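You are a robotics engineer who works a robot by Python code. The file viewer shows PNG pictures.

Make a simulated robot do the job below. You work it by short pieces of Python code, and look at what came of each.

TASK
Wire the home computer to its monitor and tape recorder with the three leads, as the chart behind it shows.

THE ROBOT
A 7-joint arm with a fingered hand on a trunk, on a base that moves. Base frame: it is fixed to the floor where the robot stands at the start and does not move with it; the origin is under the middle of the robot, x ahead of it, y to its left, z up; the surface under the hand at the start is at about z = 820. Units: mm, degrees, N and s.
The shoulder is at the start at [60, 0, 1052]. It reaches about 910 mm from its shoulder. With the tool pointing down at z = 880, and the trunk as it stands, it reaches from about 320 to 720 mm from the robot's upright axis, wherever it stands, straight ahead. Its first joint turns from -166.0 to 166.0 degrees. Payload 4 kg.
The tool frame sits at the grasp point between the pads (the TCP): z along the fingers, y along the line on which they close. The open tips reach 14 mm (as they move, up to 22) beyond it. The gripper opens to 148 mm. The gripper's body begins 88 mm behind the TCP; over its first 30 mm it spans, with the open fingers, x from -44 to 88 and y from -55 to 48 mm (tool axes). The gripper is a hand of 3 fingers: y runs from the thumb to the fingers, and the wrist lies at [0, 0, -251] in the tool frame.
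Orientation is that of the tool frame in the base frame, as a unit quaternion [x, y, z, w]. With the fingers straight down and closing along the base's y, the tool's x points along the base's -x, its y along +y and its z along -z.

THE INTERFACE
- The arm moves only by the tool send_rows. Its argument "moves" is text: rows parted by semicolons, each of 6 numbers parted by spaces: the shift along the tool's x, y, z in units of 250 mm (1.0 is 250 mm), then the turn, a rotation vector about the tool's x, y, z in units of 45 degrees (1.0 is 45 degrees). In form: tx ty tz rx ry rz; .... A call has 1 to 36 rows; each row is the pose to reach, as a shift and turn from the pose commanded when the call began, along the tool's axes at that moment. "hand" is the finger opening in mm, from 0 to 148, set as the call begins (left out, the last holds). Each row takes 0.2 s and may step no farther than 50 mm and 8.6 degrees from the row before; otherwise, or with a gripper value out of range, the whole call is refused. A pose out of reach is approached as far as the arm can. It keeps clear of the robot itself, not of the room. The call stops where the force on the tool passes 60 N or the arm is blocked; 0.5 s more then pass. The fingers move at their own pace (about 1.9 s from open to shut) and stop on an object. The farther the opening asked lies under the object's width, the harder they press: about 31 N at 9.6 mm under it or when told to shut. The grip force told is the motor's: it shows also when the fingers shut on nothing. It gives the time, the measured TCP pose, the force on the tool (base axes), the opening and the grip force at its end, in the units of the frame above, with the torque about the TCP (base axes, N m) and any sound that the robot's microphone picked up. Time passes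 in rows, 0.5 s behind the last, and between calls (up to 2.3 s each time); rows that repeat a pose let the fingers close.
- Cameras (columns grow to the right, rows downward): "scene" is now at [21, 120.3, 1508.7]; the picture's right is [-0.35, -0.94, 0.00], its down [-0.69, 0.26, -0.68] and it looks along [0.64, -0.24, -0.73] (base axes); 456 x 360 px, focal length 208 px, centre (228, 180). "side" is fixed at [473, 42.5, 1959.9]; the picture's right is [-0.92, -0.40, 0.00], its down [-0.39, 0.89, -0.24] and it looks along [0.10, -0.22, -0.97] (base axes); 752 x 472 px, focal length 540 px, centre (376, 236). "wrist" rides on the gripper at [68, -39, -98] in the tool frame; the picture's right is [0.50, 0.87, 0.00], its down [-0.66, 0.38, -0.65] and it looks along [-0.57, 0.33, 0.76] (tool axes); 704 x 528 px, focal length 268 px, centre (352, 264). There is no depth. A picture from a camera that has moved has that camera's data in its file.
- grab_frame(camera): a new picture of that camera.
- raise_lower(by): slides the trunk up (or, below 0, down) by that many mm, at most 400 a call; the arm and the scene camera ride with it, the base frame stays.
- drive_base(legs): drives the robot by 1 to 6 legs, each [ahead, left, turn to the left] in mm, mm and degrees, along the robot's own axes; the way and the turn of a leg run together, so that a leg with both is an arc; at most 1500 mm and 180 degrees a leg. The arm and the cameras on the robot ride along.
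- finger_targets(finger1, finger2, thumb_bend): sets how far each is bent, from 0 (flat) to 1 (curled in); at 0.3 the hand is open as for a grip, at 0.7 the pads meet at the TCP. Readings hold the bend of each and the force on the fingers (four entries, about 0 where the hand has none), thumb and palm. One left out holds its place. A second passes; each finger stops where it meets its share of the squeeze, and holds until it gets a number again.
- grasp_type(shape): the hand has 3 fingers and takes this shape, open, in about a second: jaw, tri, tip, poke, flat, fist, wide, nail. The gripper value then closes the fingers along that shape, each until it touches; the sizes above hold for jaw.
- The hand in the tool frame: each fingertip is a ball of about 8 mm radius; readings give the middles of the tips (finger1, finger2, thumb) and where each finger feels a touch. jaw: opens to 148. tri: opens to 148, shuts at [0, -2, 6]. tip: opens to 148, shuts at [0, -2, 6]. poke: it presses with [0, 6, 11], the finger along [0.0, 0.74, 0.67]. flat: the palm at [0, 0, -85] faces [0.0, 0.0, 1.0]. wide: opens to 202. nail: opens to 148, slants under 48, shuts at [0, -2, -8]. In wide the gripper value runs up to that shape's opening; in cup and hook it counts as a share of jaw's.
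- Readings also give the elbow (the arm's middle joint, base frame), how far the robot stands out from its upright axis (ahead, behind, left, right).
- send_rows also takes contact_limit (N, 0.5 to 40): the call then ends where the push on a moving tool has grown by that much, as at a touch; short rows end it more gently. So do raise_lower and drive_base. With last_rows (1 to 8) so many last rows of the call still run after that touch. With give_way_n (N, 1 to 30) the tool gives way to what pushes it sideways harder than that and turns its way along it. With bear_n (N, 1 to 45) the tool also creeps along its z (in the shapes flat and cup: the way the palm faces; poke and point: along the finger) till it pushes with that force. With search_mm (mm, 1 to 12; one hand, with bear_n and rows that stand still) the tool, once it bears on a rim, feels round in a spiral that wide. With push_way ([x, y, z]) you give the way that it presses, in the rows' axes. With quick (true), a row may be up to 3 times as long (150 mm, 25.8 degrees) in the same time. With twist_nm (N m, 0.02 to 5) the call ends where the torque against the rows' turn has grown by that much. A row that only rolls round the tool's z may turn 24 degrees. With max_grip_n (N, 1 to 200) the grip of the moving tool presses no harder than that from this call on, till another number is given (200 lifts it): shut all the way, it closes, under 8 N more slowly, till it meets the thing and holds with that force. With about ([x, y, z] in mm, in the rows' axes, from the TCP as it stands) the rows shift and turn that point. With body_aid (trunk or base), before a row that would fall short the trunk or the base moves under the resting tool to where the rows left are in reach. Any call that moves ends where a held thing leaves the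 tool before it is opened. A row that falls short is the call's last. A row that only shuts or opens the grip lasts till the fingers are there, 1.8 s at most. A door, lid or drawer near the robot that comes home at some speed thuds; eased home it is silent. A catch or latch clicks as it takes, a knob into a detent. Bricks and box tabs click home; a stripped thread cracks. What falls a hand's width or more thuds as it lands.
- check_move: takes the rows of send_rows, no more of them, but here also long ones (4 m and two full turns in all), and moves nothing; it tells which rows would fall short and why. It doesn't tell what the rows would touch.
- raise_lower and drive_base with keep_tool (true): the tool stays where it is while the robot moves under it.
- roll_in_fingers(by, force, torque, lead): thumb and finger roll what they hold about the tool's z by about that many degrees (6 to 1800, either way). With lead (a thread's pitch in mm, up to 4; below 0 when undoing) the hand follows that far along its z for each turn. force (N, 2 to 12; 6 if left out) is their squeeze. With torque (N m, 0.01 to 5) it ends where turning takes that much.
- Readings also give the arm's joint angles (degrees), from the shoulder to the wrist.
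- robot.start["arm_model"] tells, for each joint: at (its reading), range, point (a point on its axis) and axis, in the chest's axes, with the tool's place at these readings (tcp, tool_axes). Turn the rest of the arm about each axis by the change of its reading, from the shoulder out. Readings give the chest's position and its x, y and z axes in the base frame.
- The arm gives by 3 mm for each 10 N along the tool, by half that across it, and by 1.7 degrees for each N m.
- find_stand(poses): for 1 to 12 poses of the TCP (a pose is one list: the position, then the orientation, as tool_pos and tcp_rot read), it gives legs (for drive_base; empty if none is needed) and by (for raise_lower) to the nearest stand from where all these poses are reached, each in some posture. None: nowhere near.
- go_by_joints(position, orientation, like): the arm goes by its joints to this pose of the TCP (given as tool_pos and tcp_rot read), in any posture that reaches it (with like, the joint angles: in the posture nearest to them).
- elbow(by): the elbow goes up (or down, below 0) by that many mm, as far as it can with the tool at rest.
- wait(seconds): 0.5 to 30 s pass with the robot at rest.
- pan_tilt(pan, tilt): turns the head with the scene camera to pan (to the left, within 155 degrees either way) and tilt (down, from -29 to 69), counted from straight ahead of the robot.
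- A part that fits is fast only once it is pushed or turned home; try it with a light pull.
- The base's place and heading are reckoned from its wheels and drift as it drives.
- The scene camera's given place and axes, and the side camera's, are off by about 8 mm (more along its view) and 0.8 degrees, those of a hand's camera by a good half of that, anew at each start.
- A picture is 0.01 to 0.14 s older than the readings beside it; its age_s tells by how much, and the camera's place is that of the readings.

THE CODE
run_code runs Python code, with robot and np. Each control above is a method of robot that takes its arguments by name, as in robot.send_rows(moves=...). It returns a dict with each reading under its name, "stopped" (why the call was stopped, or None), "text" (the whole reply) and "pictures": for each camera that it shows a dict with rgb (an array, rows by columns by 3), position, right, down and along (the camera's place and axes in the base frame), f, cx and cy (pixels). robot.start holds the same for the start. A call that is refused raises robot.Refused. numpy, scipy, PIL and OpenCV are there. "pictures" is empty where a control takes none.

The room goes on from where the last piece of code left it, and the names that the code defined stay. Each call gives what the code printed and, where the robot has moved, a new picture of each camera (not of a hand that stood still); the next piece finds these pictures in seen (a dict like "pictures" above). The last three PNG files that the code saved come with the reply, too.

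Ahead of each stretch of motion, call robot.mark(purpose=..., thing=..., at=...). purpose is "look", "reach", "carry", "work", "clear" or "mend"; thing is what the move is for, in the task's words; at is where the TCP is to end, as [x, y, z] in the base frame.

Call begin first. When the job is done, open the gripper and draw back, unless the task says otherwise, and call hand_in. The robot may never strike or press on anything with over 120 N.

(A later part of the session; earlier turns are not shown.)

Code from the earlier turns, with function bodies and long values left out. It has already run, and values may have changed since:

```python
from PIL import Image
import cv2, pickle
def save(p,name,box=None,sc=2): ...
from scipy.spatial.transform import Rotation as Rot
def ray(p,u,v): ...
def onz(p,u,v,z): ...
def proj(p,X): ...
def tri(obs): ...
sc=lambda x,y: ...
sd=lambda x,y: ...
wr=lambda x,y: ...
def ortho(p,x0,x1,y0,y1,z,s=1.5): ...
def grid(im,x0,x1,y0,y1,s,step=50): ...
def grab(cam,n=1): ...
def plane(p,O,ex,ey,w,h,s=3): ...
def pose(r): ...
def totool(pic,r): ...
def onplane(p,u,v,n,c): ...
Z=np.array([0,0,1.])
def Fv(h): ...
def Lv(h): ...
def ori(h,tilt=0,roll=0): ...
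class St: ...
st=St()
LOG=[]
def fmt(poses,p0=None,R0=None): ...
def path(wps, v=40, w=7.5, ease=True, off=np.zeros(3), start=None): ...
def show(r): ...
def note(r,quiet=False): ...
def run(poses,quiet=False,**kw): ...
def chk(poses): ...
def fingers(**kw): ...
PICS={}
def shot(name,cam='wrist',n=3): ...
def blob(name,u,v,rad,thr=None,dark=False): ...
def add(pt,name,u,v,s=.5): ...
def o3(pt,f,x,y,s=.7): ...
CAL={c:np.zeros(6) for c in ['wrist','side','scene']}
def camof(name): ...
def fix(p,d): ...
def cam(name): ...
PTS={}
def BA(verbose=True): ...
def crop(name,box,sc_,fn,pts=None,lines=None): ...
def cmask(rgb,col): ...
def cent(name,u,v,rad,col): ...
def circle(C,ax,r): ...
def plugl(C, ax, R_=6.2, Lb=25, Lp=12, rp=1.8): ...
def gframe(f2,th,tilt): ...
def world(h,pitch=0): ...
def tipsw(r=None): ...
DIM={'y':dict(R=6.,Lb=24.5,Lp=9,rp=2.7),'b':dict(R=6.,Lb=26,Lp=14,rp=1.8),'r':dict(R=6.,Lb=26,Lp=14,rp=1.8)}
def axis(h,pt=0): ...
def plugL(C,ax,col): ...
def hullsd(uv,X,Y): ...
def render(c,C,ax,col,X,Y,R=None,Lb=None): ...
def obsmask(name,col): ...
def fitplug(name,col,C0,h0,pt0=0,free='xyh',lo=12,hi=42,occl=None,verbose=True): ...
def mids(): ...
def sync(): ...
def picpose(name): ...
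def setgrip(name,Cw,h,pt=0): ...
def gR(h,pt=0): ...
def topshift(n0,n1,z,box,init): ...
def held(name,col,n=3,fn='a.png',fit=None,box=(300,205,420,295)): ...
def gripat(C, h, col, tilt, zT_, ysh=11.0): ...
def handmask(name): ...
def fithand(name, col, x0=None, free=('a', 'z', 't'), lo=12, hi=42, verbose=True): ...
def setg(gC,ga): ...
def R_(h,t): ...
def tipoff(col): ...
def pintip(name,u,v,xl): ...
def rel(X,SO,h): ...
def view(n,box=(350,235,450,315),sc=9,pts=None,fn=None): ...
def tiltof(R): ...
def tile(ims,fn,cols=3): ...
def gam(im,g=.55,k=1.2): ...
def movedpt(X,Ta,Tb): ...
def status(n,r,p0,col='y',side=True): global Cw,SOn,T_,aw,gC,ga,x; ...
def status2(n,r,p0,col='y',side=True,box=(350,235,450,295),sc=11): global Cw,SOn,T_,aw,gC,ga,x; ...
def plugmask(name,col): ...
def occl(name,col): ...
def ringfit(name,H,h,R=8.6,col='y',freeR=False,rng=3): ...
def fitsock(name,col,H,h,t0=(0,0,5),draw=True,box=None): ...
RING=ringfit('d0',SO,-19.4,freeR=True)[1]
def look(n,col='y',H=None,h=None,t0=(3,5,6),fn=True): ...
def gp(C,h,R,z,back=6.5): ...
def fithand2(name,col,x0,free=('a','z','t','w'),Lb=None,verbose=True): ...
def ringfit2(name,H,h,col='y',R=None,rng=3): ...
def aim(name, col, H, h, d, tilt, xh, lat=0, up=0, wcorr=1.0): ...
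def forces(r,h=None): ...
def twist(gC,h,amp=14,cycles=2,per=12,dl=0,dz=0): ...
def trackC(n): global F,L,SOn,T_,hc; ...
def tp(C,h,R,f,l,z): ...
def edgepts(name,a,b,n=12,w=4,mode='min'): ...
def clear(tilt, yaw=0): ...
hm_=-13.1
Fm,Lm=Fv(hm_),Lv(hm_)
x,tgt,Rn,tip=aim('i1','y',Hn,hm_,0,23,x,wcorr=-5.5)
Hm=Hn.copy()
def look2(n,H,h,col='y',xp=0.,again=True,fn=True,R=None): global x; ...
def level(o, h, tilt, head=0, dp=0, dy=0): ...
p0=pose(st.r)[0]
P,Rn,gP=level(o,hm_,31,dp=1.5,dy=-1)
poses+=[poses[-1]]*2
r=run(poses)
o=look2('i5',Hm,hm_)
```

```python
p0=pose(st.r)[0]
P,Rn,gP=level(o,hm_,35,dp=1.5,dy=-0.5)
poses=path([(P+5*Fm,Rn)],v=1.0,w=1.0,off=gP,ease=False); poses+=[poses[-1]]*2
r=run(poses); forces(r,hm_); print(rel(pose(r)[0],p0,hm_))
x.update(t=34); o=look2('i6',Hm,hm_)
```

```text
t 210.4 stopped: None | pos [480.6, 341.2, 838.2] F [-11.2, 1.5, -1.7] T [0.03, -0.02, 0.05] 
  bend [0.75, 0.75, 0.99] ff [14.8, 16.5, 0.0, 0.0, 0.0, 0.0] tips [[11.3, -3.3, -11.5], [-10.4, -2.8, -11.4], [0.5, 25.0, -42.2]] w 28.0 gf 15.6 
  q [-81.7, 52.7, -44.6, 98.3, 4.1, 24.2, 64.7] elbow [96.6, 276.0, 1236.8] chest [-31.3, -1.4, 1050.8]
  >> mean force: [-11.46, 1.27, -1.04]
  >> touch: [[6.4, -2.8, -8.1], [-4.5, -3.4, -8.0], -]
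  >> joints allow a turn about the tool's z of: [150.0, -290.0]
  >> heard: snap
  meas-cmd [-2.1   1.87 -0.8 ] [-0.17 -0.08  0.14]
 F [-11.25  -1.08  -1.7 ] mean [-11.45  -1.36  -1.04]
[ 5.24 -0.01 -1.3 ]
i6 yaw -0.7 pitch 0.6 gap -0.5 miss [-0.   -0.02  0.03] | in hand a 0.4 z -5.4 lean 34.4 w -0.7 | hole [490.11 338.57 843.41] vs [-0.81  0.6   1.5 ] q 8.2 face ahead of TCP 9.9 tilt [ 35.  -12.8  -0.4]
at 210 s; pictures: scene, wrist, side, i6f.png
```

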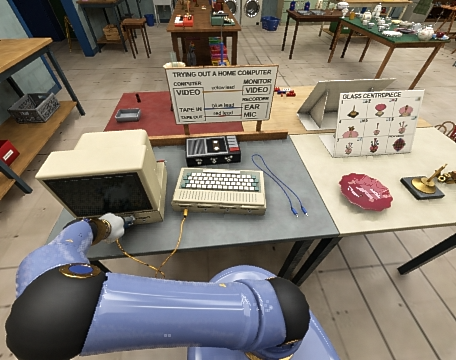

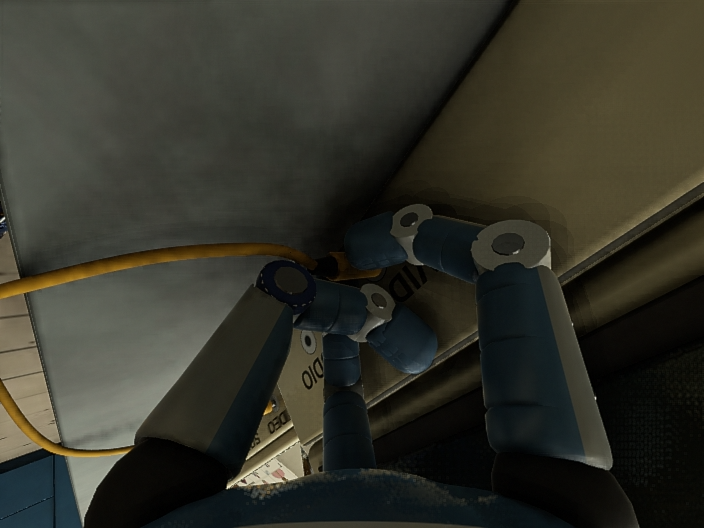

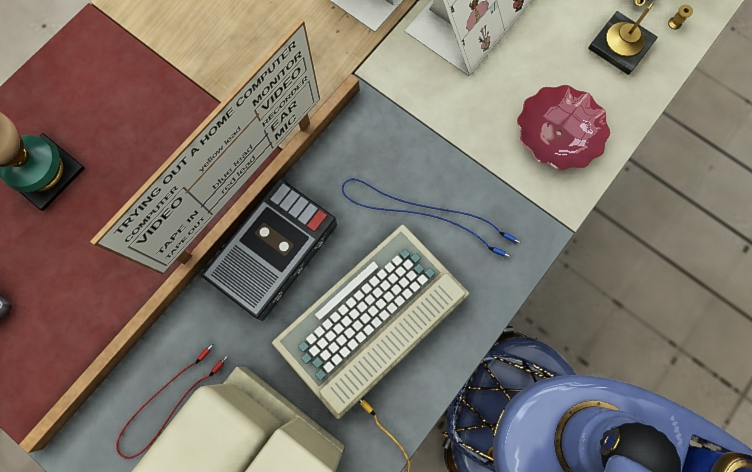

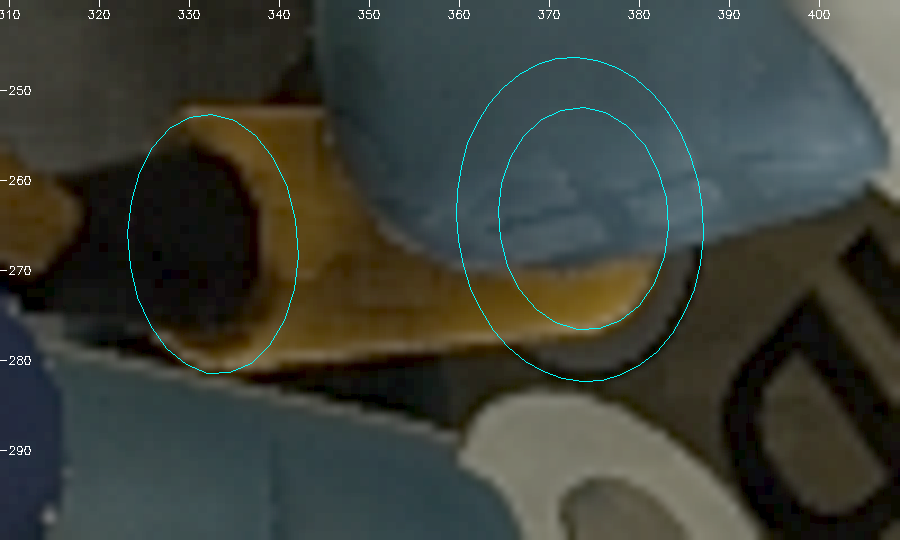

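```python
p0=pose(st.r)[0]
robot.mark(purpose='work',thing='light pull on the yellow plug in the monitor VIDEO socket',at=[float(t) for t in p0-12*Fm])
poses=path([(st.p-13*Fm-0.5*Lm,st.R)],v=3.0); poses+=[poses[-1]]*2
r=run(poses); forces(r,hm_); print(rel(pose(r)[0],p0,hm_))
x.update(a=6,z=-1); o=look2('i7',Hm,hm_)
```

```text
t 212.3 stopped: None | pos [473.3, 341.5, 837.3] F [4.0, -0.4, -2.9] T [-0.02, 0.08, -0.01] 
  bend [0.73, 0.73, 1.0] ff [14.0, 14.9, 0.0, 0.0, 0.1, 0.0] tips [[12.1, 2.1, -8.0], [-10.8, 2.2, -6.9], [-0.2, 25.6, -41.3]] w 28.1 gf 14.3 
  q [-83.2, 52.4, -45.1, 99.5, 4.2, 24.1, 65.5] elbow [91.5, 276.4, 1236.5] chest [-28.6, -0.3, 1050.9]
  >> mean force: [4.26, -0.9, -2.46]
  >> touch: [[6.1, 2.7, -4.8], [-5.5, 2.4, -5.4], -]
  >> joints allow a turn about the tool's z of: [150.0, -290.0]
  meas-cmd [ 3.37 -0.29 -1.7 ] [ 0.1  -0.01  0.14]
 F [ 3.99  0.52 -2.9 ] mean [ 4.35  0.09 -2.46]
[-7.18 -1.36 -0.9 ]
i7 yaw 1.1 pitch 0.6 gap -0.5 miss [-0.    0.04 -0.06] | in hand a 7.0 z -1.5 lean 34.3 w 1.1 | hole [490.15 338.24 842.76] vs [-0.7   0.3   0.85] q 7.5 face ahead of TCP 17.6 tilt [ 35.  -12.9  -0.3]
at 212 s; pictures: scene, wrist, side, i7f.png
```

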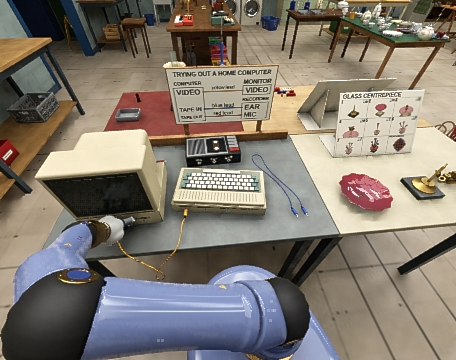

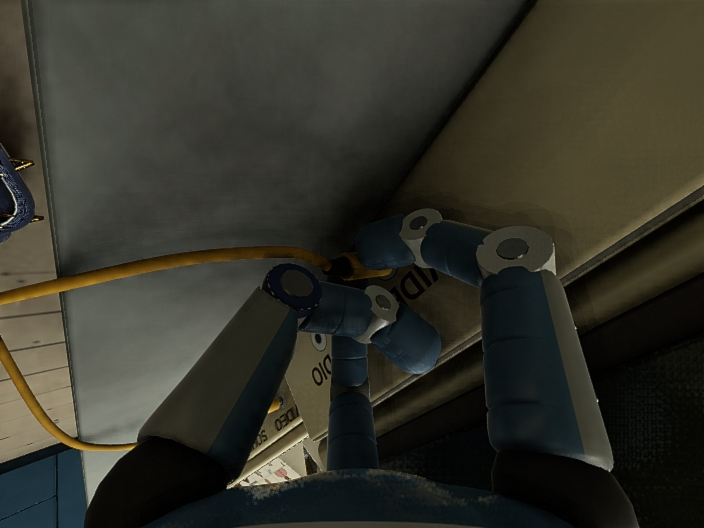

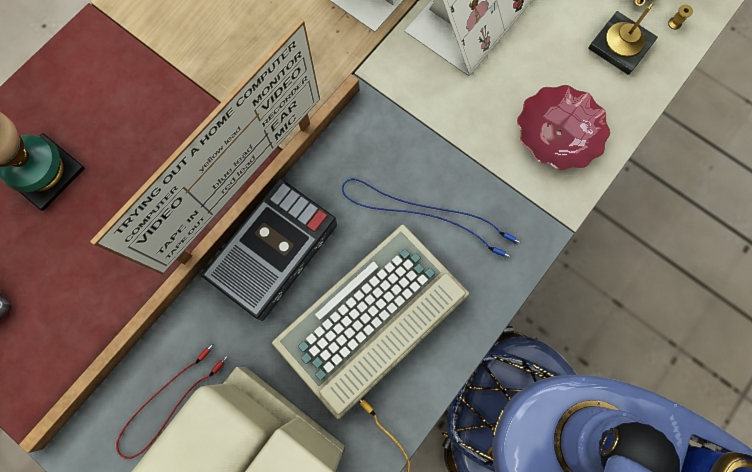

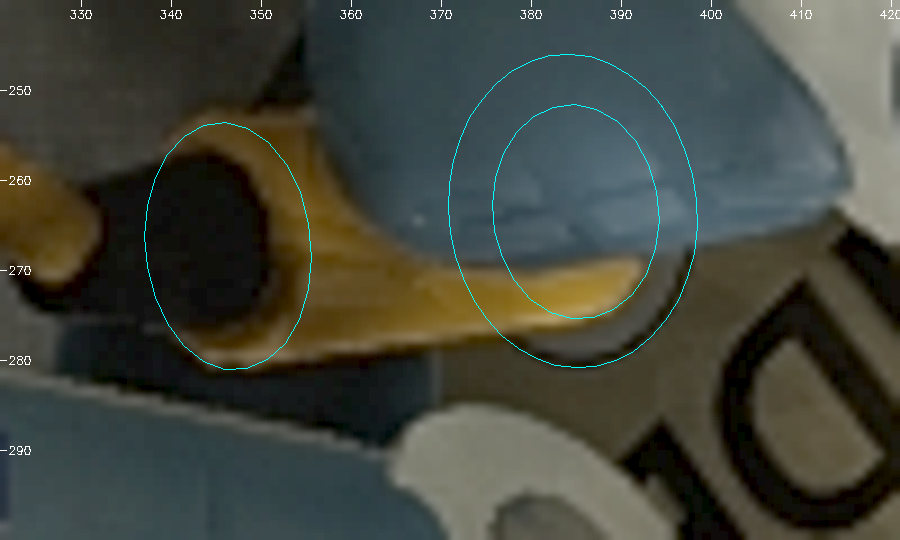

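```python
print({k:np.round(v) for k,v in PTS.items()} if isinstance(PTS,dict) else PTS)
shot('j0s','side',8)
for z,fn in [(826,'o1.png'),(880,'o2.png')]:
    im=ortho(cam('j0s'),180,980,-560,440,z,1.5); Image.fromarray(grid(im,180,980,-560,440,1.5)).save(fn)
print(robot.start['arm_model'])
for C,h in [((796,158,826),-104),((760,168,826),-104)]: fitplug('j0s','r',C,h)
for C,h in [((321,-287,826),180),((321,-328,826),180)]: fitplug('j0s','b',C,h)
```

```text
{'reel1': array([ 717., -102.,  881.]), 'reel2': array([ 766., -115.,  881.]), 'blue1': array([ 321., -328.,  825.]), 'blue2': array([ 321., -287.,  826.]), 'y1': array([ 710., -375.,  827.]), 'y2': array([ 690., -408.,  829.]), 'r1': array([796., 158., 828.]), 'r2': array([759., 168., 827.]), 'ear': array([ 656., -141.,  843.]), 'aux': array([670., -74., 848.]), 'tapeout': array([ 403., -134.,  845.]), 'tapein': array([429., -53., 845.]), 'c3': array([454.,  26., 847.]), 'c4': array([479.,  98., 844.]), 'm1': array([469., 263., 846.]), 'm2': array([487., 337., 846.]), 'gA': array([569.,  93., 884.]), 'gB': array([ 479., -187.,  879.]), 'gC': array([ 543., -196.,  879.]), 'gD': array([ 519., -200.,  878.]), 'spR': array([ 579., -141.,  917.]), 'spL': array([631.,   2., 883.])}
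{'at': [4.18, -16.14, -43.99, 113.77, -11.37, 78.22, -134.66], 'range': [[-164.0, 164.0], [-84.0, 118.0], [-147.0, 147.0], [2.0, 147.0], [-164.0, 164.0], [-115.0, 115.0], [-172.0, 172.0]], 'point': [[60.0, 0.0, -161.7], [60.0, 0.0, 0.2], [32.1, 2.0, 97.2], [-9.9, -20.3, 330.8], [62.3, -101.8, 344.7], [215.4, -253.2, 299.8], [215.4, -253.2, 229.8]], 'axis': [[0.0, 0.0, -1.0], [0.0728, 0.9973, 0.0], [-0.2771, 0.0202, 0.9606], [0.7178, 0.6689, 0.193], [0.6962, -0.6882, -0.2042], [0.703, 0.7112, 0.0], [-0.0001, 0.0, -1.0]], 'slides': [False, False, False, False, False, False, False], 'tcp': [215.4, -253.1, 49.1], 'tool_axes': [[-1.0, 0.0001, 0.0001], [0.0001, 1.0, 0.0], [-0.0001, 0.0, -1.0]]}
j0s {'x': 807.3, 'y': 157.35, 'z': 826.0, 'h': -106.46, 'p': 0.0, 'R': 6.0, 'L': 26.0} rms 0.107
j0s {'x': 769.46, 'y': 168.22, 'z': 826.0, 'h': -105.98, 'p': 0.0, 'R': 6.0, 'L': 26.0} rms 0.113
j0s {'x': 331.14, 'y': -290.2, 'z': 826.0, 'h': 181.0, 'p': 0.0, 'R': 6.0, 'L': 26.0} rms 0.121
j0s {'x': 321.4, 'y': -329.47, 'z': 826.0, 'h': 176.36, 'p': 0.0, 'R': 6.0, 'L': 26.0} rms 0.116
at 212 s; pictures: o1.png, o2.png
```

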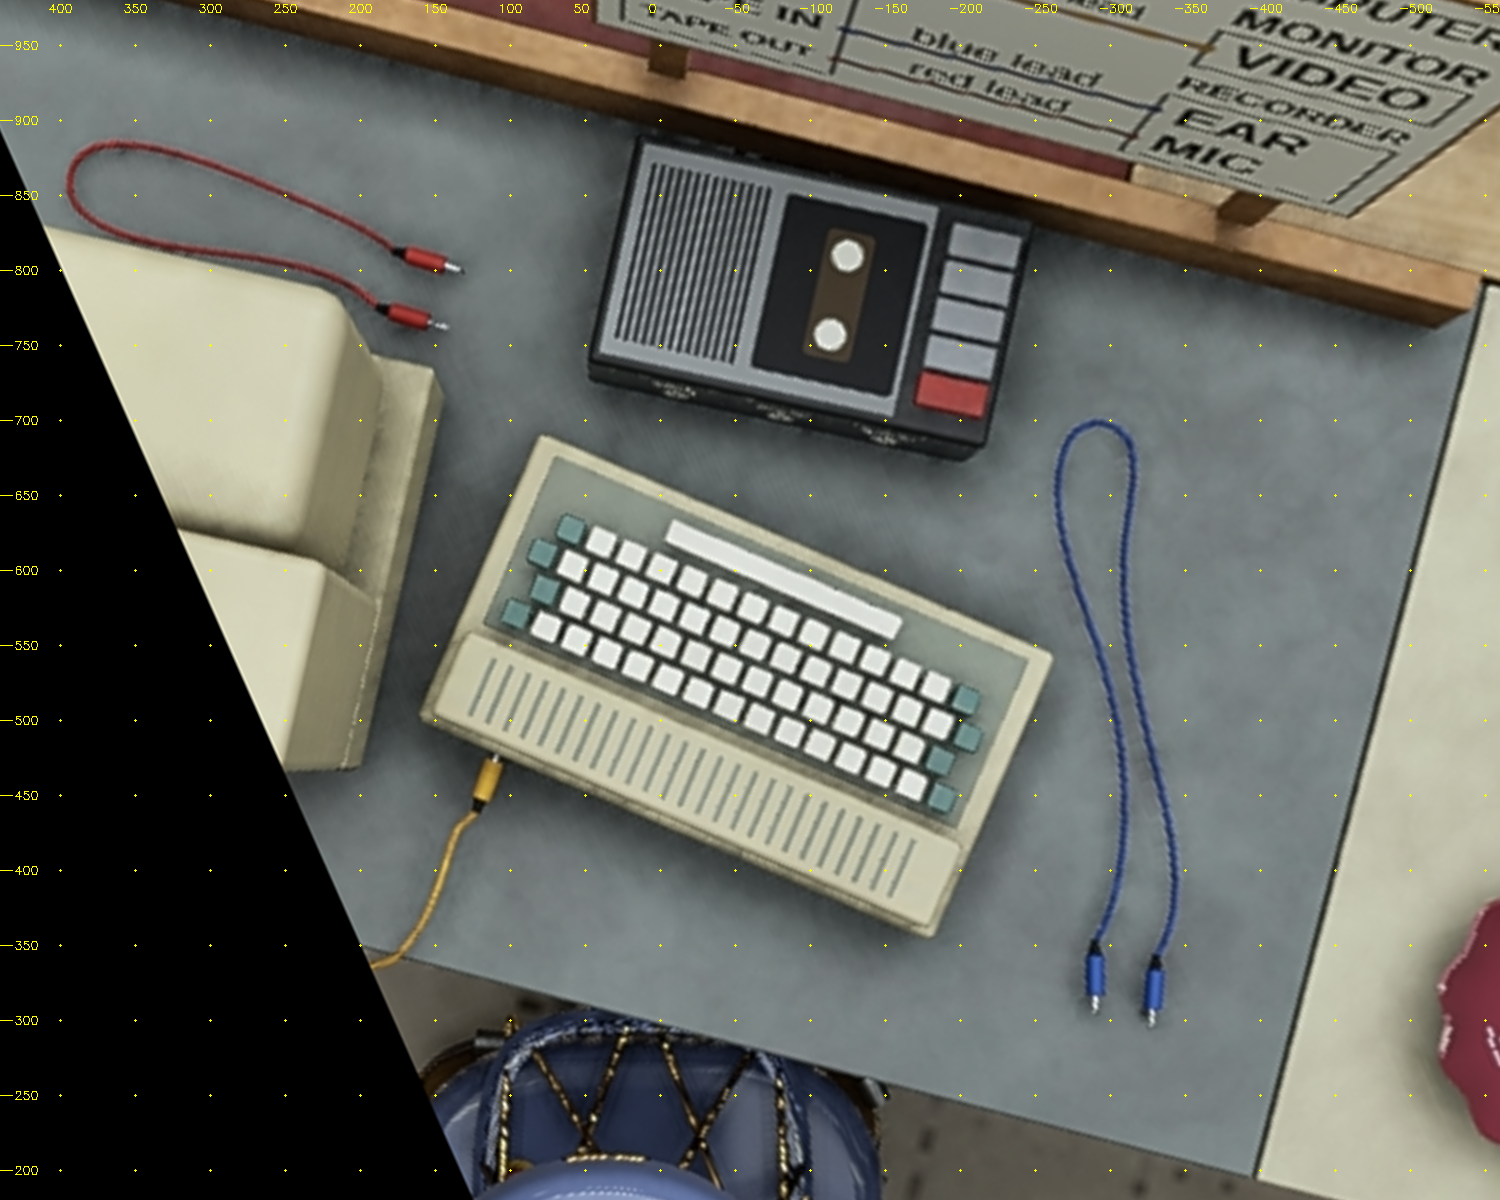

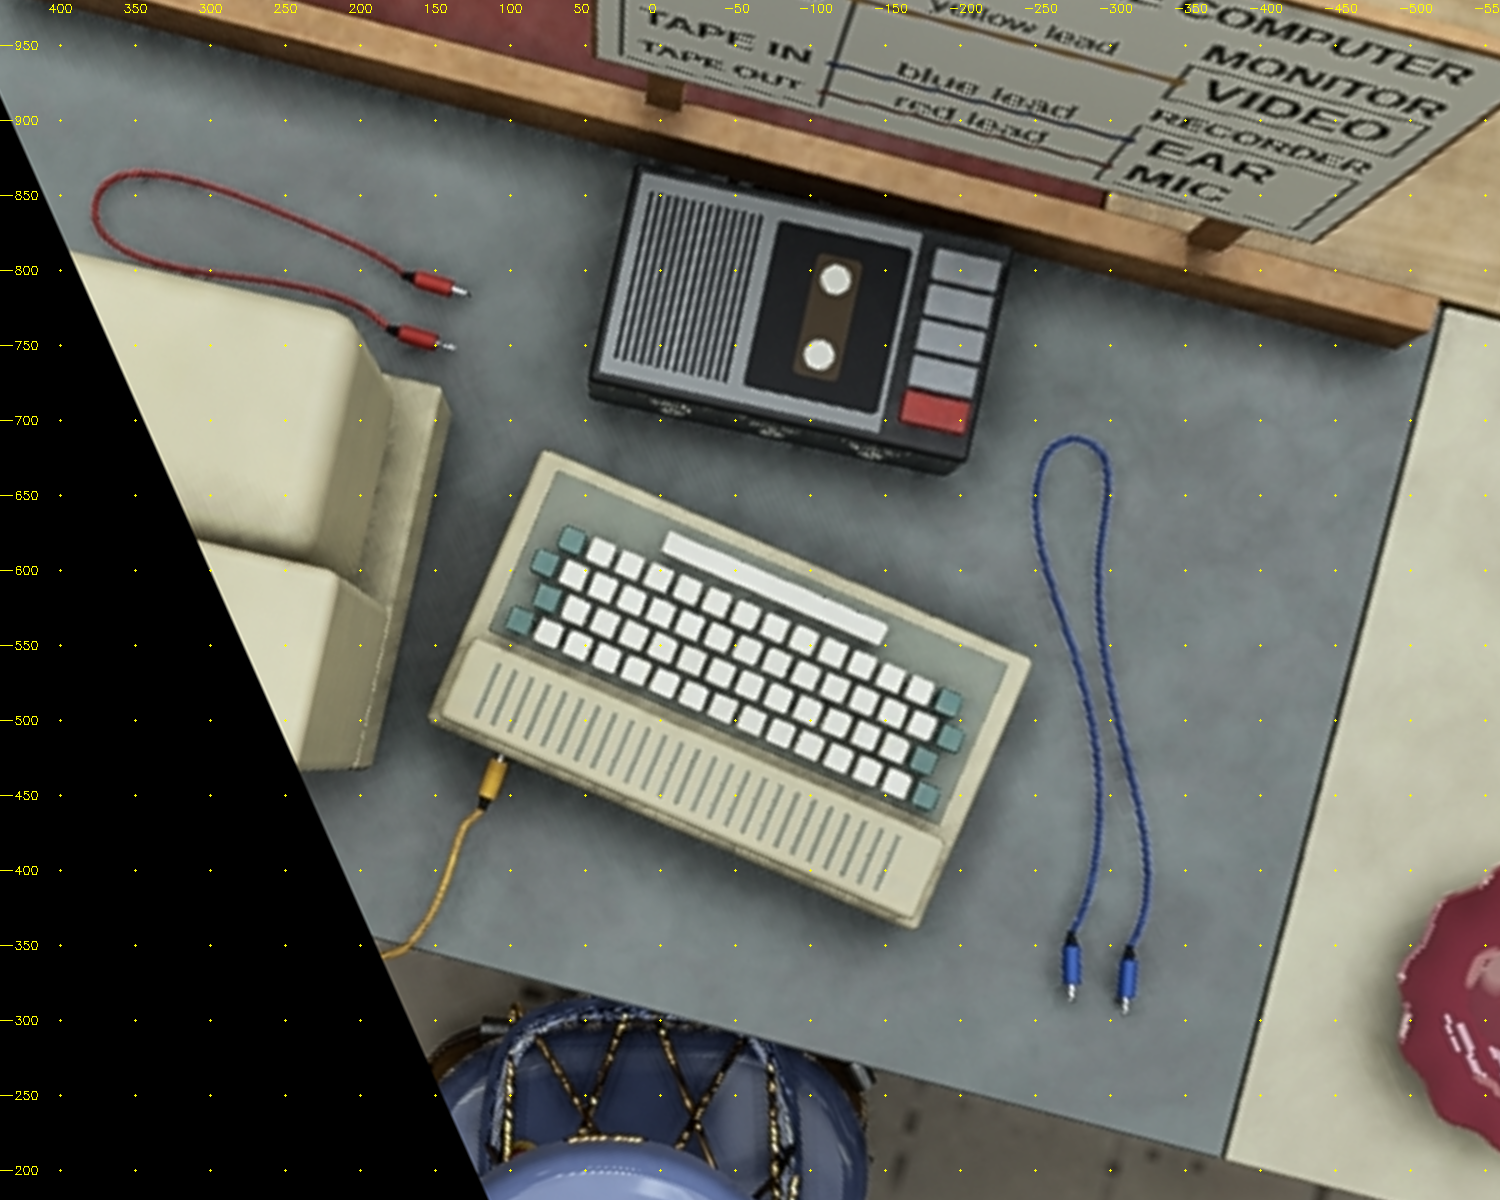

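```python
for n in ['0side','s1side','s2side','ts','j0s']:
    p=PICS[n]; print(n,p['position'],p['right'],p['along'],p['f'],p['cx'],p['cy'],cam(n)['position'],proj(cam(n),np.array([796,158,826.])))
    fitplug(n,'r',(800,158,826),-104)
print(CAL)
```

```text
0side [ 473.    42.5 1959.9] [-0.92 -0.4   0.  ] [ 0.1  -0.22 -0.97] 540.5 376.0 236.0 [ 470.82   41.32 1960.09] [204.26 354.84]
0side {'x': 797.6, 'y': 158.0, 'z': 826.0, 'h': -106.74, 'p': 0.0, 'R': 6.0, 'L': 26.0} rms 0.105
s1side [ 473.    42.5 1959.9] [-0.92 -0.4   0.  ] [ 0.1  -0.22 -0.97] 540.5 376.0 236.0 [ 470.82   41.32 1960.09] [204.26 354.84]
s1side {'x': 797.62, 'y': 157.99, 'z': 826.0, 'h': -106.78, 'p': 0.0, 'R': 6.0, 'L': 26.0} rms 0.107
s2side [ 473.    42.5 1959.9] [-0.92 -0.4   0.  ] [ 0.1  -0.22 -0.97] 540.5 376.0 236.0 [ 470.82   41.32 1960.09] [204.26 354.84]
s2side {'x': 797.61, 'y': 158.01, 'z': 826.0, 'h': -106.79, 'p': 0.0, 'R': 6.0, 'L': 26.0} rms 0.105
ts [ 473.    42.5 1959.9] [-0.92 -0.4   0.  ] [ 0.1  -0.22 -0.97] 540.5 376.0 236.0 [ 474.55   41.65 1960.24] [208.3 357.1]
ts {'x': 807.32, 'y': 157.35, 'z': 826.0, 'h': -106.73, 'p': 0.0, 'R': 6.0, 'L': 26.0} rms 0.104
j0s [ 473.    42.5 1959.9] [-0.92 -0.4   0.  ] [ 0.1  -0.22 -0.97] 540.5 376.0 236.0 [ 474.55   41.65 1960.24] [208.3 357.1]
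j0s {'x': 807.3, 'y': 157.35, 'z': 826.0, 'h': -106.45, 'p': 0.0, 'R': 6.0, 'L': 26.0} rms 0.107
{'wrist': array([-1.08, -1.44,  0.  ,  0.15,  0.07, -0.2 ]), 'side': array([ 2.47, -0.24, -0.13, -0.03,  0.31, -0.17]), 'scene': array([ 0.35,  4.73, -5.86, -0.25,  0.17, -0.25])}
at 212 s; pictures: none, as the robot has not moved
```

```python
def camof(name): return {752:'side',456:'scene',704:'wrist'}[PICS[name]['rgb'].shape[1]]
T1_,_=topshift('0side','e5s',880,(470,620,-120,80),(-25,3,-5)); T_,a_=topshift('0side','j0s',880,(470,620,-120,80),(-23,3,-5))
TR_,ar_=topshift('0side','j0s',881,(700,800,-170,20),(16,-3,2))
for z,fn in [(822,'o1.png'),(872,'o2.png')]:
    im=ortho(cam('j0s'),300,960,-320,260,z,2.2); Image.fromarray(grid(im,300,960,-320,260,2.2)).save(fn)
for C,h in [((796,158,826),-104),((760,168,826),-104)]: fitplug('j0s','r',C,h)
for C,h in [((321,-287,826),180),((321,-328,826),180)]: fitplug('j0s','b',C,h)
```

```text
shift [-24.36   3.99  -5.03] err 0.015
shift [-22.57   3.47  -5.68] err 0.014
shift [16.02 -1.66  1.83] err 0.006
j0s {'x': 797.58, 'y': 157.95, 'z': 826.0, 'h': -106.32, 'p': 0.0, 'R': 6.0, 'L': 26.0} rms 0.108
j0s {'x': 759.87, 'y': 168.82, 'z': 826.0, 'h': -106.64, 'p': 0.0, 'R': 6.0, 'L': 26.0} rms 0.114
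j0s {'x': 321.29, 'y': -288.77, 'z': 826.0, 'h': 180.97, 'p': 0.0, 'R': 6.0, 'L': 26.0} rms 0.122
j0s {'x': 311.55, 'y': -328.03, 'z': 826.0, 'h': 176.13, 'p': 0.0, 'R': 6.0, 'L': 26.0} rms 0.115
at 212 s; pictures: o1.png, o2.png
```

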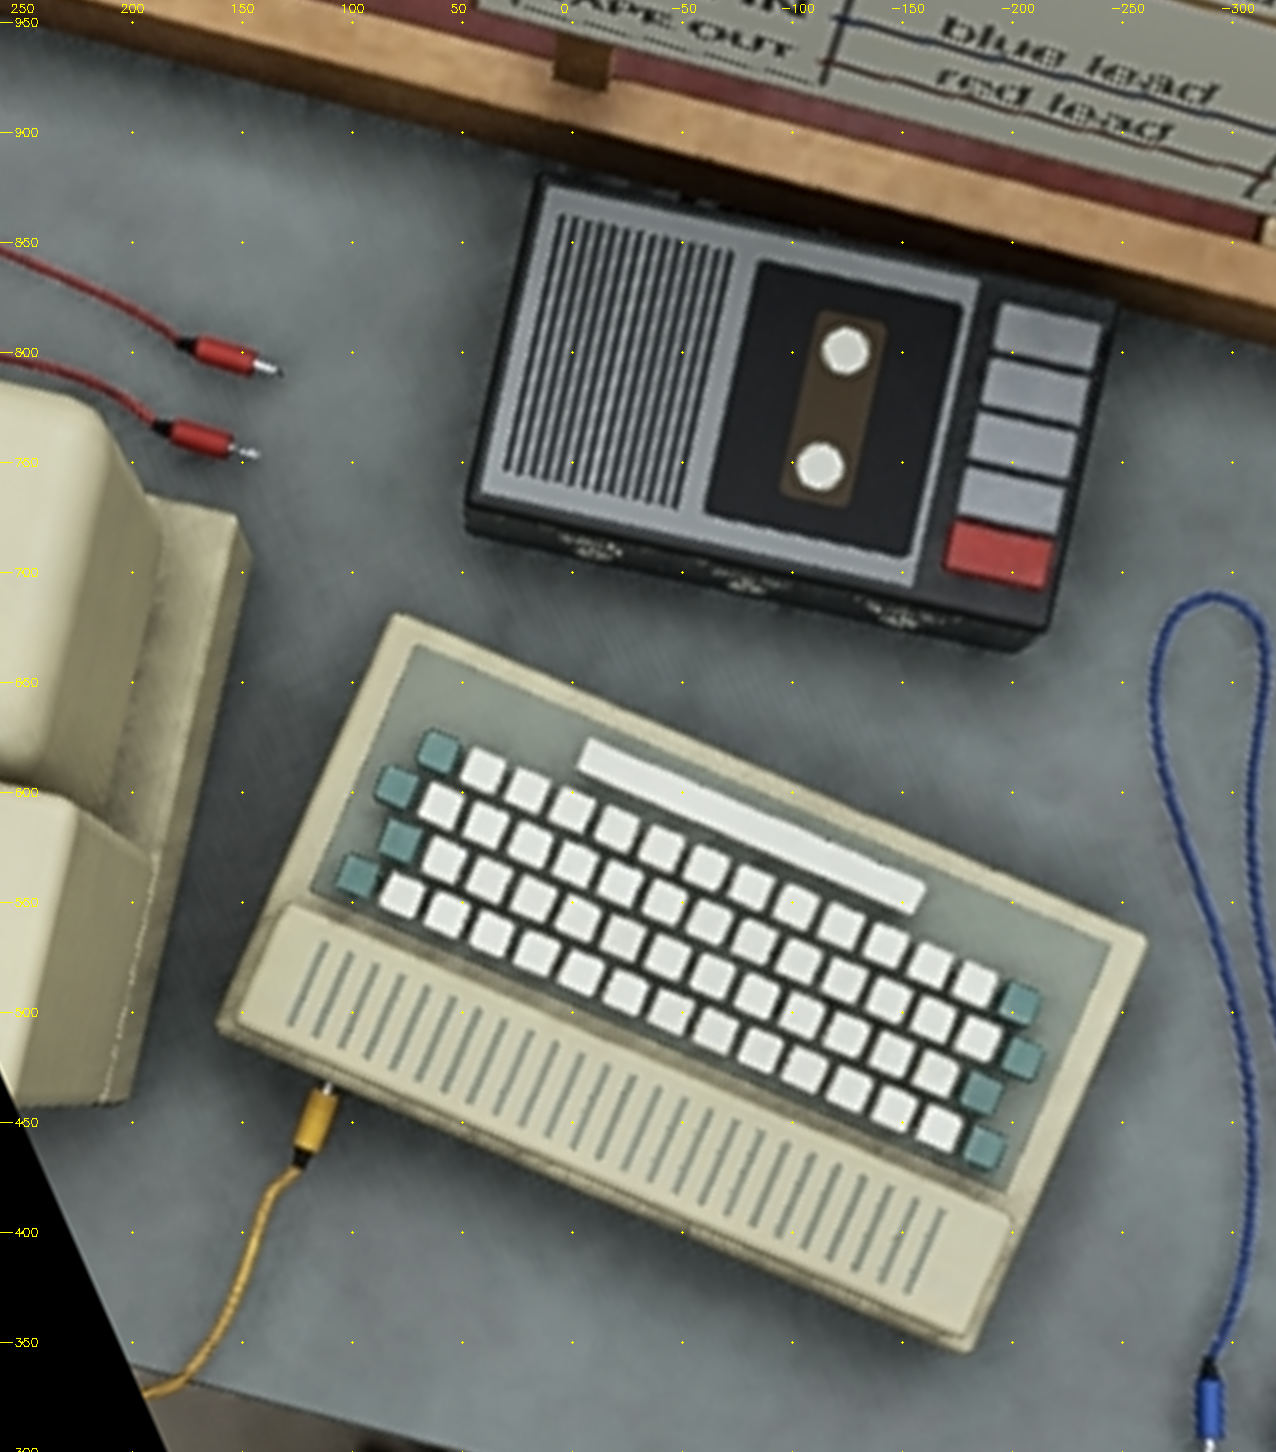

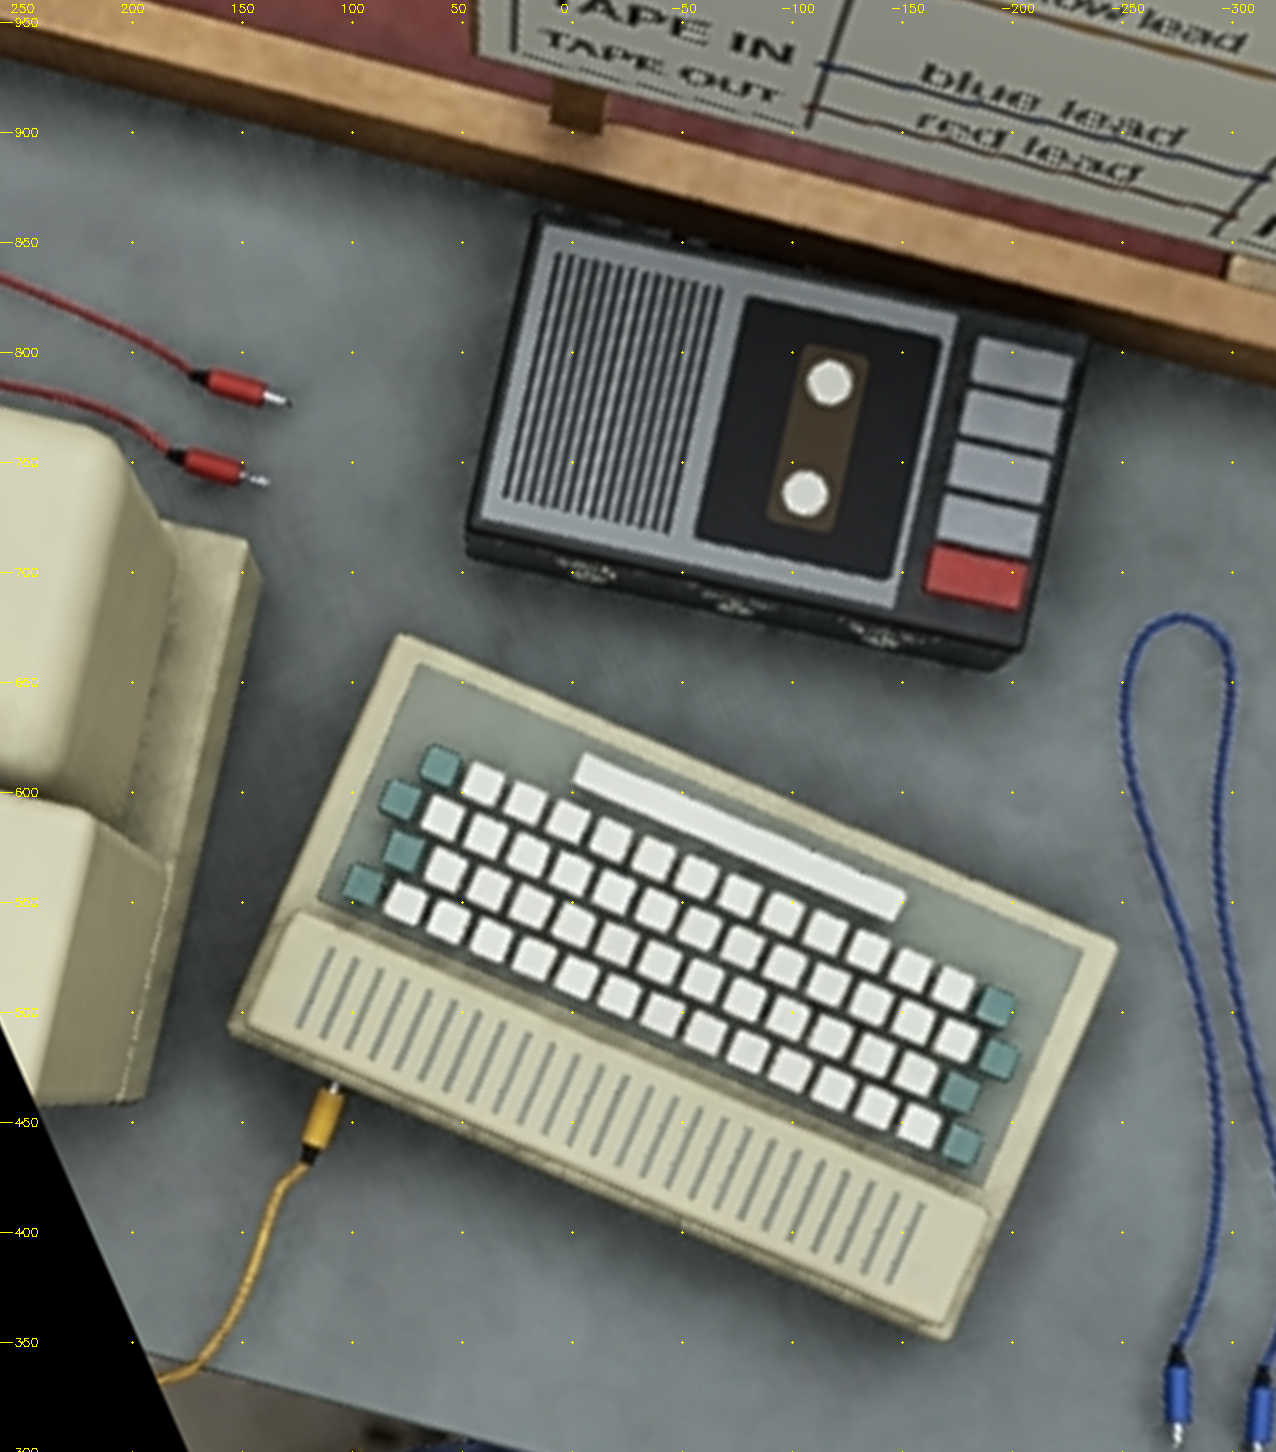

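```python
pp,RR=picpose('i0'); c0=cam('i0'); ct=dict(c0); ct['position']=RR.T@(c0['position']-pp)
for k in ['right','down','along']: ct[k]=RR.T@c0[k]
for nm,(u,v) in [('distal',(385,304)),('middle',(296,287)),('base',(165,470))]: print(nm,onplane(ct,u,v,[1,0,0],11.5))
def seg(a,b,r,n=4): return [(np.array(a,float)*(1-t)+np.array(b,float)*t,r) for t in np.linspace(0,1,n)]
HAND={'f1':seg((14,8,-8),(32,18,-15),9)+seg((32,18,-15),(48,27,-42),12)+seg((48,27,-42),(32,22,-95),13),
 'f2':seg((-14,8,-8),(-32,18,-15),9)+seg((-32,18,-15),(-48,27,-42),12)+seg((-48,27,-42),(-32,22,-95),13),
 'th':seg((0,28,-39),(0,10,-22),9)+seg((0,10,-22),(0,-22,-22),11)+seg((0,-22,-22),(0,-42,-90),13),
 'body':seg((0,0,-130),(0,0,-160),46,2)+seg((0,0,-160),(0,0,-251),42)+[(np.array([0,0,-251.]),52)],
 'cam':[(np.array([68,-39,-104.]),20)]+seg((68,-39,-110),(35,-20,-125),10)}
def box(c,h,l,w,z1,z0=820): return dict(c=np.array(c,float),h=h,l=l,w=w,z0=z0,z1=z1)
def boxfrom(corner,h,l,w,z1): # corner: near right
    return box(np.array(corner)+Fv(h)[:2]*l/2+Lv(h)[:2]*w/2,h,l,w,z1)
OFF=np.array([5.,3.])
def world_boxes(comp=((511,-46),-23.2),rec=((763.5,-93.5),-12.3)):
    c,h=comp; c=np.array(c)+OFF; f=Fv(h)[:2]
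    return {'monbase':boxfrom(np.array([460,200])+OFF,-13,262,290,895),'monfront':boxfrom(np.array([460,203])+OFF,-13,112,290,1105),'monrear':boxfrom(np.array([575,214])+OFF,-13,152,225,1070),
     'comp':box(c,h,196,356,870),'comprear':box(c-67*f,h,58,345,886),'keys':box(c+22*f,h,112,312,885),
     'rec':box(np.array(rec[0])+OFF,rec[1],148,258,882),'rail':box(np.array([893,0])+OFF,-14,22,1100,885),'chart':box(np.array([865,-140])+OFF,-14,16,370,1200,880),'table':box((600,0),-14,2000,2000,820,700)}
def bdist(P,b):
    d=P[:2]-b['c']; q=np.array([abs(d@Fv(b['h'])[:2])-b['l']/2,abs(d@Lv(b['h'])[:2])-b['w']/2,abs(P[2]-(b['z0']+b['z1'])/2)-(b['z1']-b['z0'])/2])
    return np.linalg.norm(np.maximum(q,0))+min(q.max(),0)
def gaps(poses,W=None,lim=25,skip=('table',)):
    W=W or WB; out={}
    for i,(p,R) in enumerate(poses):
        for hn,S in HAND.items():
            for bn,b in W.items():
                if bn in skip: continue
                d=min(bdist(p+R@P,b)-r_ for P,r_ in S)
                if d<lim and d<out.get((hn,bn),(1e9,))[0]: out[(hn,bn)]=(round(float(d),1),i)
    return out
WB=world_boxes()
R1=np.array([797.6+5,158+3,826]); hr1=-106.5; mt=np.array([0,7.8,-8.2])
for dlt,tl,rl in [(0,25,0),(-8,25,0),(-8,25,-3),(-8,25,3),(-12,28,0),(-15,25,0)]:
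    h=hr1+180+dlt; R=ori(h,tl,rl); p=gp(R1,hr1+180,R,832,4); wr=p-251*R[:,2]
    print(dlt,tl,rl,'wrist',wr,'dist',[round(np.hypot(*(wr[:2]-np.array(b)-60*Fv(-12)[:2])),0) for b in [(40,70),(55,90),(65,100)]],gaps([(p,R)],lim=30))
    fs=robot.find_stand(poses=[[float(t) for t in p]+[float(t) for t in Rot.from_matrix(R).as_quat()]]); print('   ',fs.get('legs'),fs.get('by'))
```

```text
distal [ 11.5    5.94 -34.44]
middle [ 11.5  -26.55 -42.09]
base [ 11.5  -39.87 -86.92]
0 25 0 wrist [ 770.31   52.   1048.76] dist [np.float64(672.0), np.float64(657.0), np.float64(648.0)] {('f1', 'monbase'): (15.4, 0), ('f1', 'monrear'): (16.6, 0), ('th', 'rec'): (27.6, 0), ('cam', 'monbase'): (27.8, 0), ('cam', 'comp'): (29.0, 0), ('cam', 'rec'): (30.0, 0)}
    [[225.0, 0.0, 0.0]] 100.0
-8 25 0 wrist [ 755.98   57.36 1048.76] dist [np.float64(657.0), np.float64(643.0), np.float64(633.0)] {('f1', 'monbase'): (16.7, 0), ('f1', 'monrear'): (17.8, 0), ('th', 'rec'): (29.2, 0), ('cam', 'monbase'): (16.9, 0), ('cam', 'comp'): (29.7, 0)}
    [[225.0, 0.0, 0.0]] 100.0
-8 25 -3 wrist [ 745.66   62.06 1048.46] dist [np.float64(647.0), np.float64(632.0), np.float64(622.0)] {('f1', 'monbase'): (14.8, 0), ('f1', 'monrear'): (15.9, 0), ('th', 'rec'): (29.8, 0), ('cam', 'monbase'): (16.0, 0), ('cam', 'comp'): (26.7, 0)}
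    [[225.0, 0.0, 0.0]] 100.0
-8 25 3 wrist [ 766.3    52.66 1048.46] dist [np.float64(668.0), np.float64(653.0), np.float64(644.0)] {('f1', 'monbase'): (18.8, 0), ('f1', 'monrear'): (19.9, 0), ('th', 'rec'): (28.6, 0), ('cam', 'monbase'): (18.1, 0)}
    [[225.0, 0.0, 0.0]] 100.0
-12 28 0 wrist [ 743.79   50.94 1042.72] dist [np.float64(645.0), np.float64(631.0), np.float64(621.0)] {('f1', 'monbase'): (17.2, 0), ('f1', 'monrear'): (18.3, 0), ('th', 'rec'): (27.9, 0), ('cam', 'monbase'): (14.0, 0), ('cam', 'comp'): (27.0, 0)}
    [[225.0, 0.0, 0.0]] 100.0
-15 25 0 wrist [ 744.16   63.65 1048.76] dist [np.float64(645.0), np.float64(631.0), np.float64(621.0)] {('f1', 'monbase'): (18.6, 0), ('f1', 'monrear'): (19.7, 0), ('cam', 'monbase'): (6.3, 0)}
    [[225.0, 0.0, 0.0]] 100.0
at 212 s; pictures: scene, wrist, side
```

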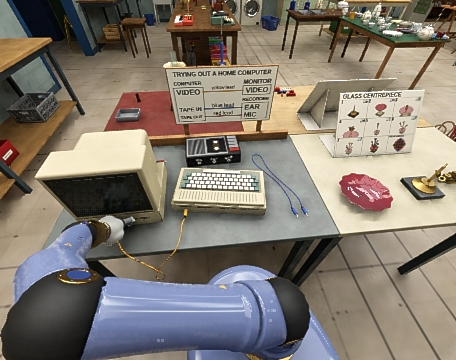

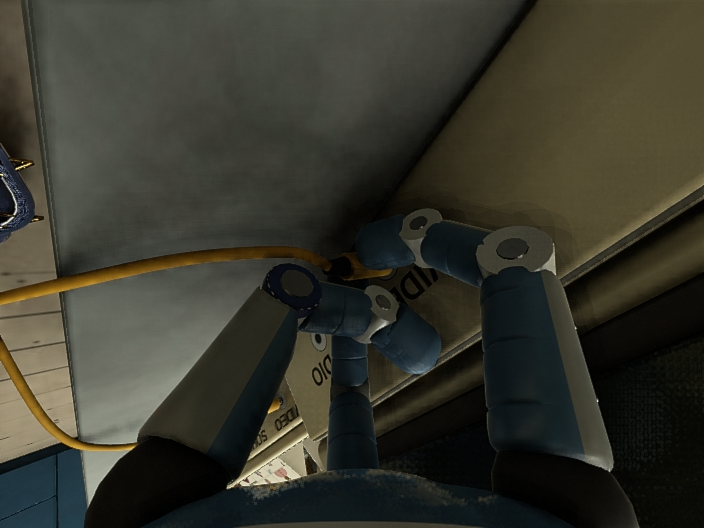

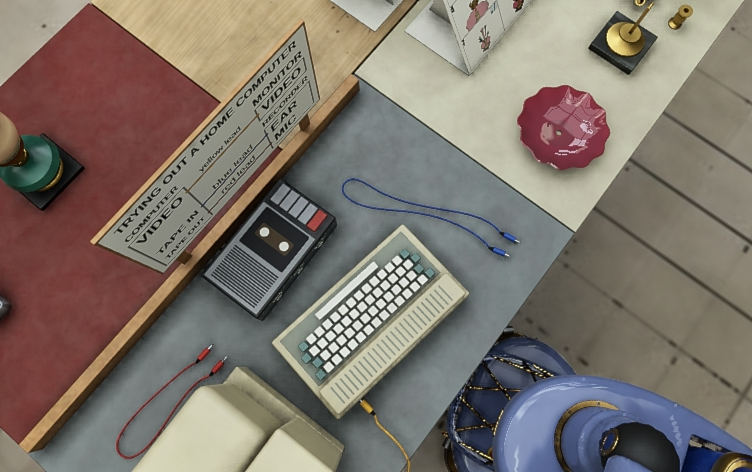

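```python
AM=robot.start['arm_model']; AQ=np.array(AM['at']); AP=np.array(AM['point']); AA=np.array(AM['axis']); AA/=np.linalg.norm(AA,axis=1)[:,None]; RNG=np.array(AM['range'])
def fk(q):
    R=np.eye(3); t=np.zeros(3); pts=[]
    for i in range(7):
        pts.append(R@AP[i]+t); Ri=Rot.from_rotvec(AA[i]*np.radians(q[i]-AQ[i])).as_matrix(); t=t+R@(AP[i]-Ri@AP[i]); R=R@Ri
    return R@np.array(AM['tcp'])+t,R@np.array(AM['tool_axes']).T,np.array(pts)
q=np.array(st.r['joint angles']); p,R,P=fk(q); print(p+st.r['chest position'],st.r['tool_pos'],P[3]+st.r['chest position'],st.r['elbow'])
for j4 in (2,10,20,30,40,50,60,90,130,147):
    q2=q.copy(); q2[3]=j4; P=fk(q2)[2]; print(j4,round(np.linalg.norm(P[5]-P[1]),1),end='; ')
print(); print([(l['t'],l['robot x, y, heading'],l['stands out']) for l in LOG if 'robot x, y, heading' in l][::12])
print(PICS['y2h']['r']['joint angles'],PICS['y2h']['r']['robot x, y, heading'])
im=ortho(cam('j0s'),-100,420,-330,330,820,1.6); Image.fromarray(grid(im,-100,420,-330,330,1.6)).save('o1.png')
```

```text
[473.88 341.79 838.18] [473.3, 341.5, 837.3] [  90.47  277.07 1235.95] [91.5, 276.4, 1236.5]
2 661.2; 10 663.9; 20 662.7; 30 656.4; 40 645.2; 50 629.1; 60 608.1; 90 518.4; 130 345.4; 147 257.8; 
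[(1.3, [-1.9, 1.0, 0.0], [298.0, 285.0, 314.0, 345.0]), (23.0, [-1.9, 1.0, 0.0], [737.0, 285.0, 314.0, 441.0]), (43.4, [-1.9, 1.0, 0.0], [743.0, 285.0, 314.0, 419.0]), (61.7, [20.8, -52.5, -0.1], [733.0, 307.0, 314.0, 377.0]), (79.7, [20.8, -52.5, -0.1], [734.0, 307.0, 314.0, 381.0]), (101.9, [-29.9, -0.2, -0.3], [496.0, 317.0, 314.0, 268.0]), (128.4, [-30.0, -0.1, -0.2], [506.0, 317.0, 314.0, 268.0]), (142.7, [-29.9, -0.2, -0.3], [498.0, 317.0, 314.0, 268.0]), (170.1, [-29.9, -0.2, -0.2], [526.0, 317.0, 314.0, 268.0]), (190.3, [-29.9, -0.2, -0.3], [623.0, 317.0, 314.0, 379.0])]
[16.7, 65.7, -26.3, 54.2, 39.0, 45.2, -32.2] [20.8, -52.5, -0.1]
at 212 s; pictures: o1.png
```

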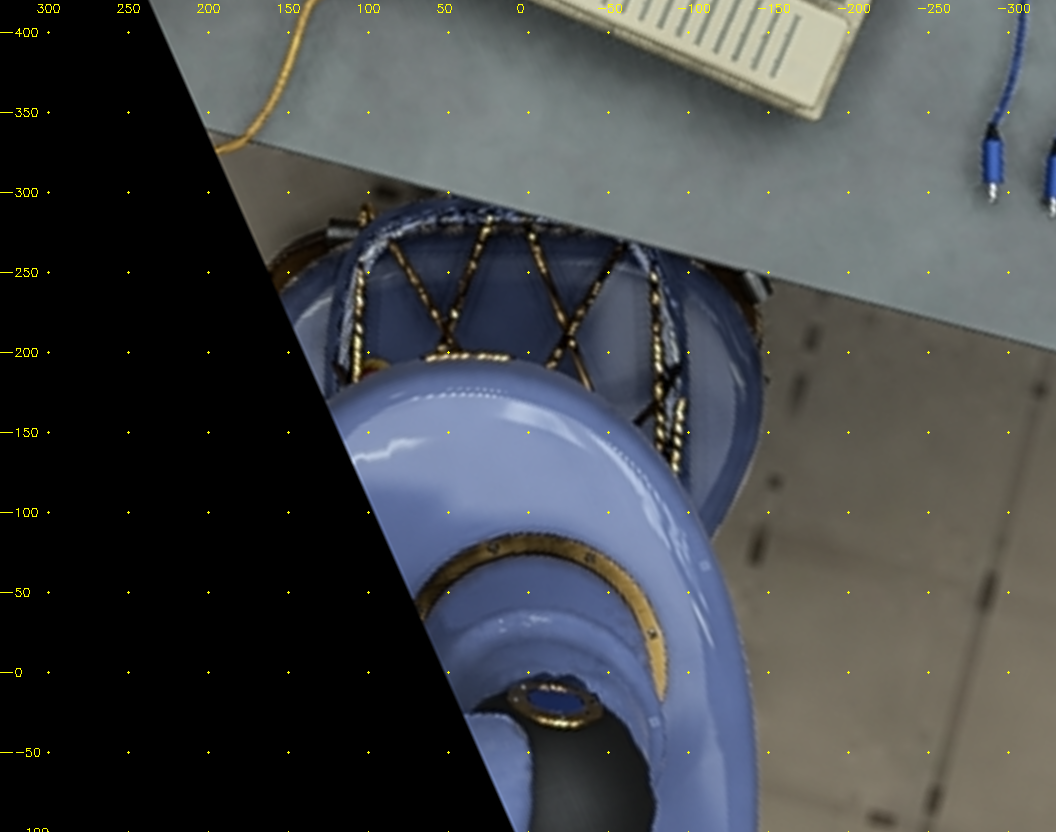

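```python
robot.mark(purpose='clear',thing='yellow plug in the monitor VIDEO socket',at=[float(t) for t in st.p-st.R[:,2]*45])
A=st.p+2.5*Fm
poses=[(A,st.R)]*3+path([(A-st.R[:,2]*25+20*Z,st.R)],v=14,start=(A,st.R))
r=run(poses,max_grip_n=1)
if r['stopped']: r=run(path([poses[-1]],v=22),quiet=True)
shot('i8','wrist',4); Hn,_,q=ringfit2('i8',Hm,hm_); t,Cc,ax,im=fitsock('i8','y',Hn,hm_,(0,0,0)); Image.fromarray(cv2.resize(im,None,fx=1.6,fy=1.6,interpolation=cv2.INTER_CUBIC)).save('i8f.png')
wps=[(np.array([410,310,915.]),ori(-10,22)),(np.array([395,170,975.]),ori(0,14)),(np.array([490,-25,1010.]),ori(25,18))]
poses=path(wps,v=42); chk(poses); print(gaps(poses,lim=40)); print(gaps([(poses[-1][0]+[86,90,0],poses[-1][1])],lim=60))
```

```text
t 214.1 stopped: stopped in row 7: the held thing left the tool; the commanded pose is now the measured one | pos [468.7, 342.0, 854.2] F [-0.6, -0.4, 0.2] T [-0.03, -0.03, 0.01] 
  bend [0.75, 0.75, 1.0] ff [0.0, 0.0, 0.1, 0.0, 0.0, 0.1] tips [[9.1, 0.7, -9.5], [-7.8, 2.4, -9.8], [0.0, 27.1, -43.0]] w 28.0 gf 0.1 
  q [-84.4, 50.5, -46.2, 100.0, 3.5, 25.5, 65.4] elbow [80.1, 271.8, 1244.8] chest [-29.1, -0.3, 1050.9]
  >> joints allow a turn about the tool's z of: [150.0, -290.0]
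  >> stopped in row 7: the held thing left the tool; the commanded pose is now the measured one
  meas-cmd [0. 0. 0.] [0. 0. 0.]
i8 yaw 1.1 pitch -0.6 gap 0.2 ecc -0.0 0.3 rms 0.110
every row is in reach
fingertips at the last pose, as now bent (base frame): [[484.0, -18.0, 1019.0], [492.0, -33.0, 1019.0], [501.0, -20.0, 1058.0]]
{('f1', 'monbase'): (31.9, 0), ('f1', 'monfront'): (29.0, 0), ('f2', 'monbase'): (31.5, 0), ('f2', 'monfront'): (28.5, 0), ('th', 'monfront'): (36.2, 0)}
{('f1', 'monfront'): (54.3, 0)}
at 215 s; pictures: scene, wrist, side, i8f.png
```

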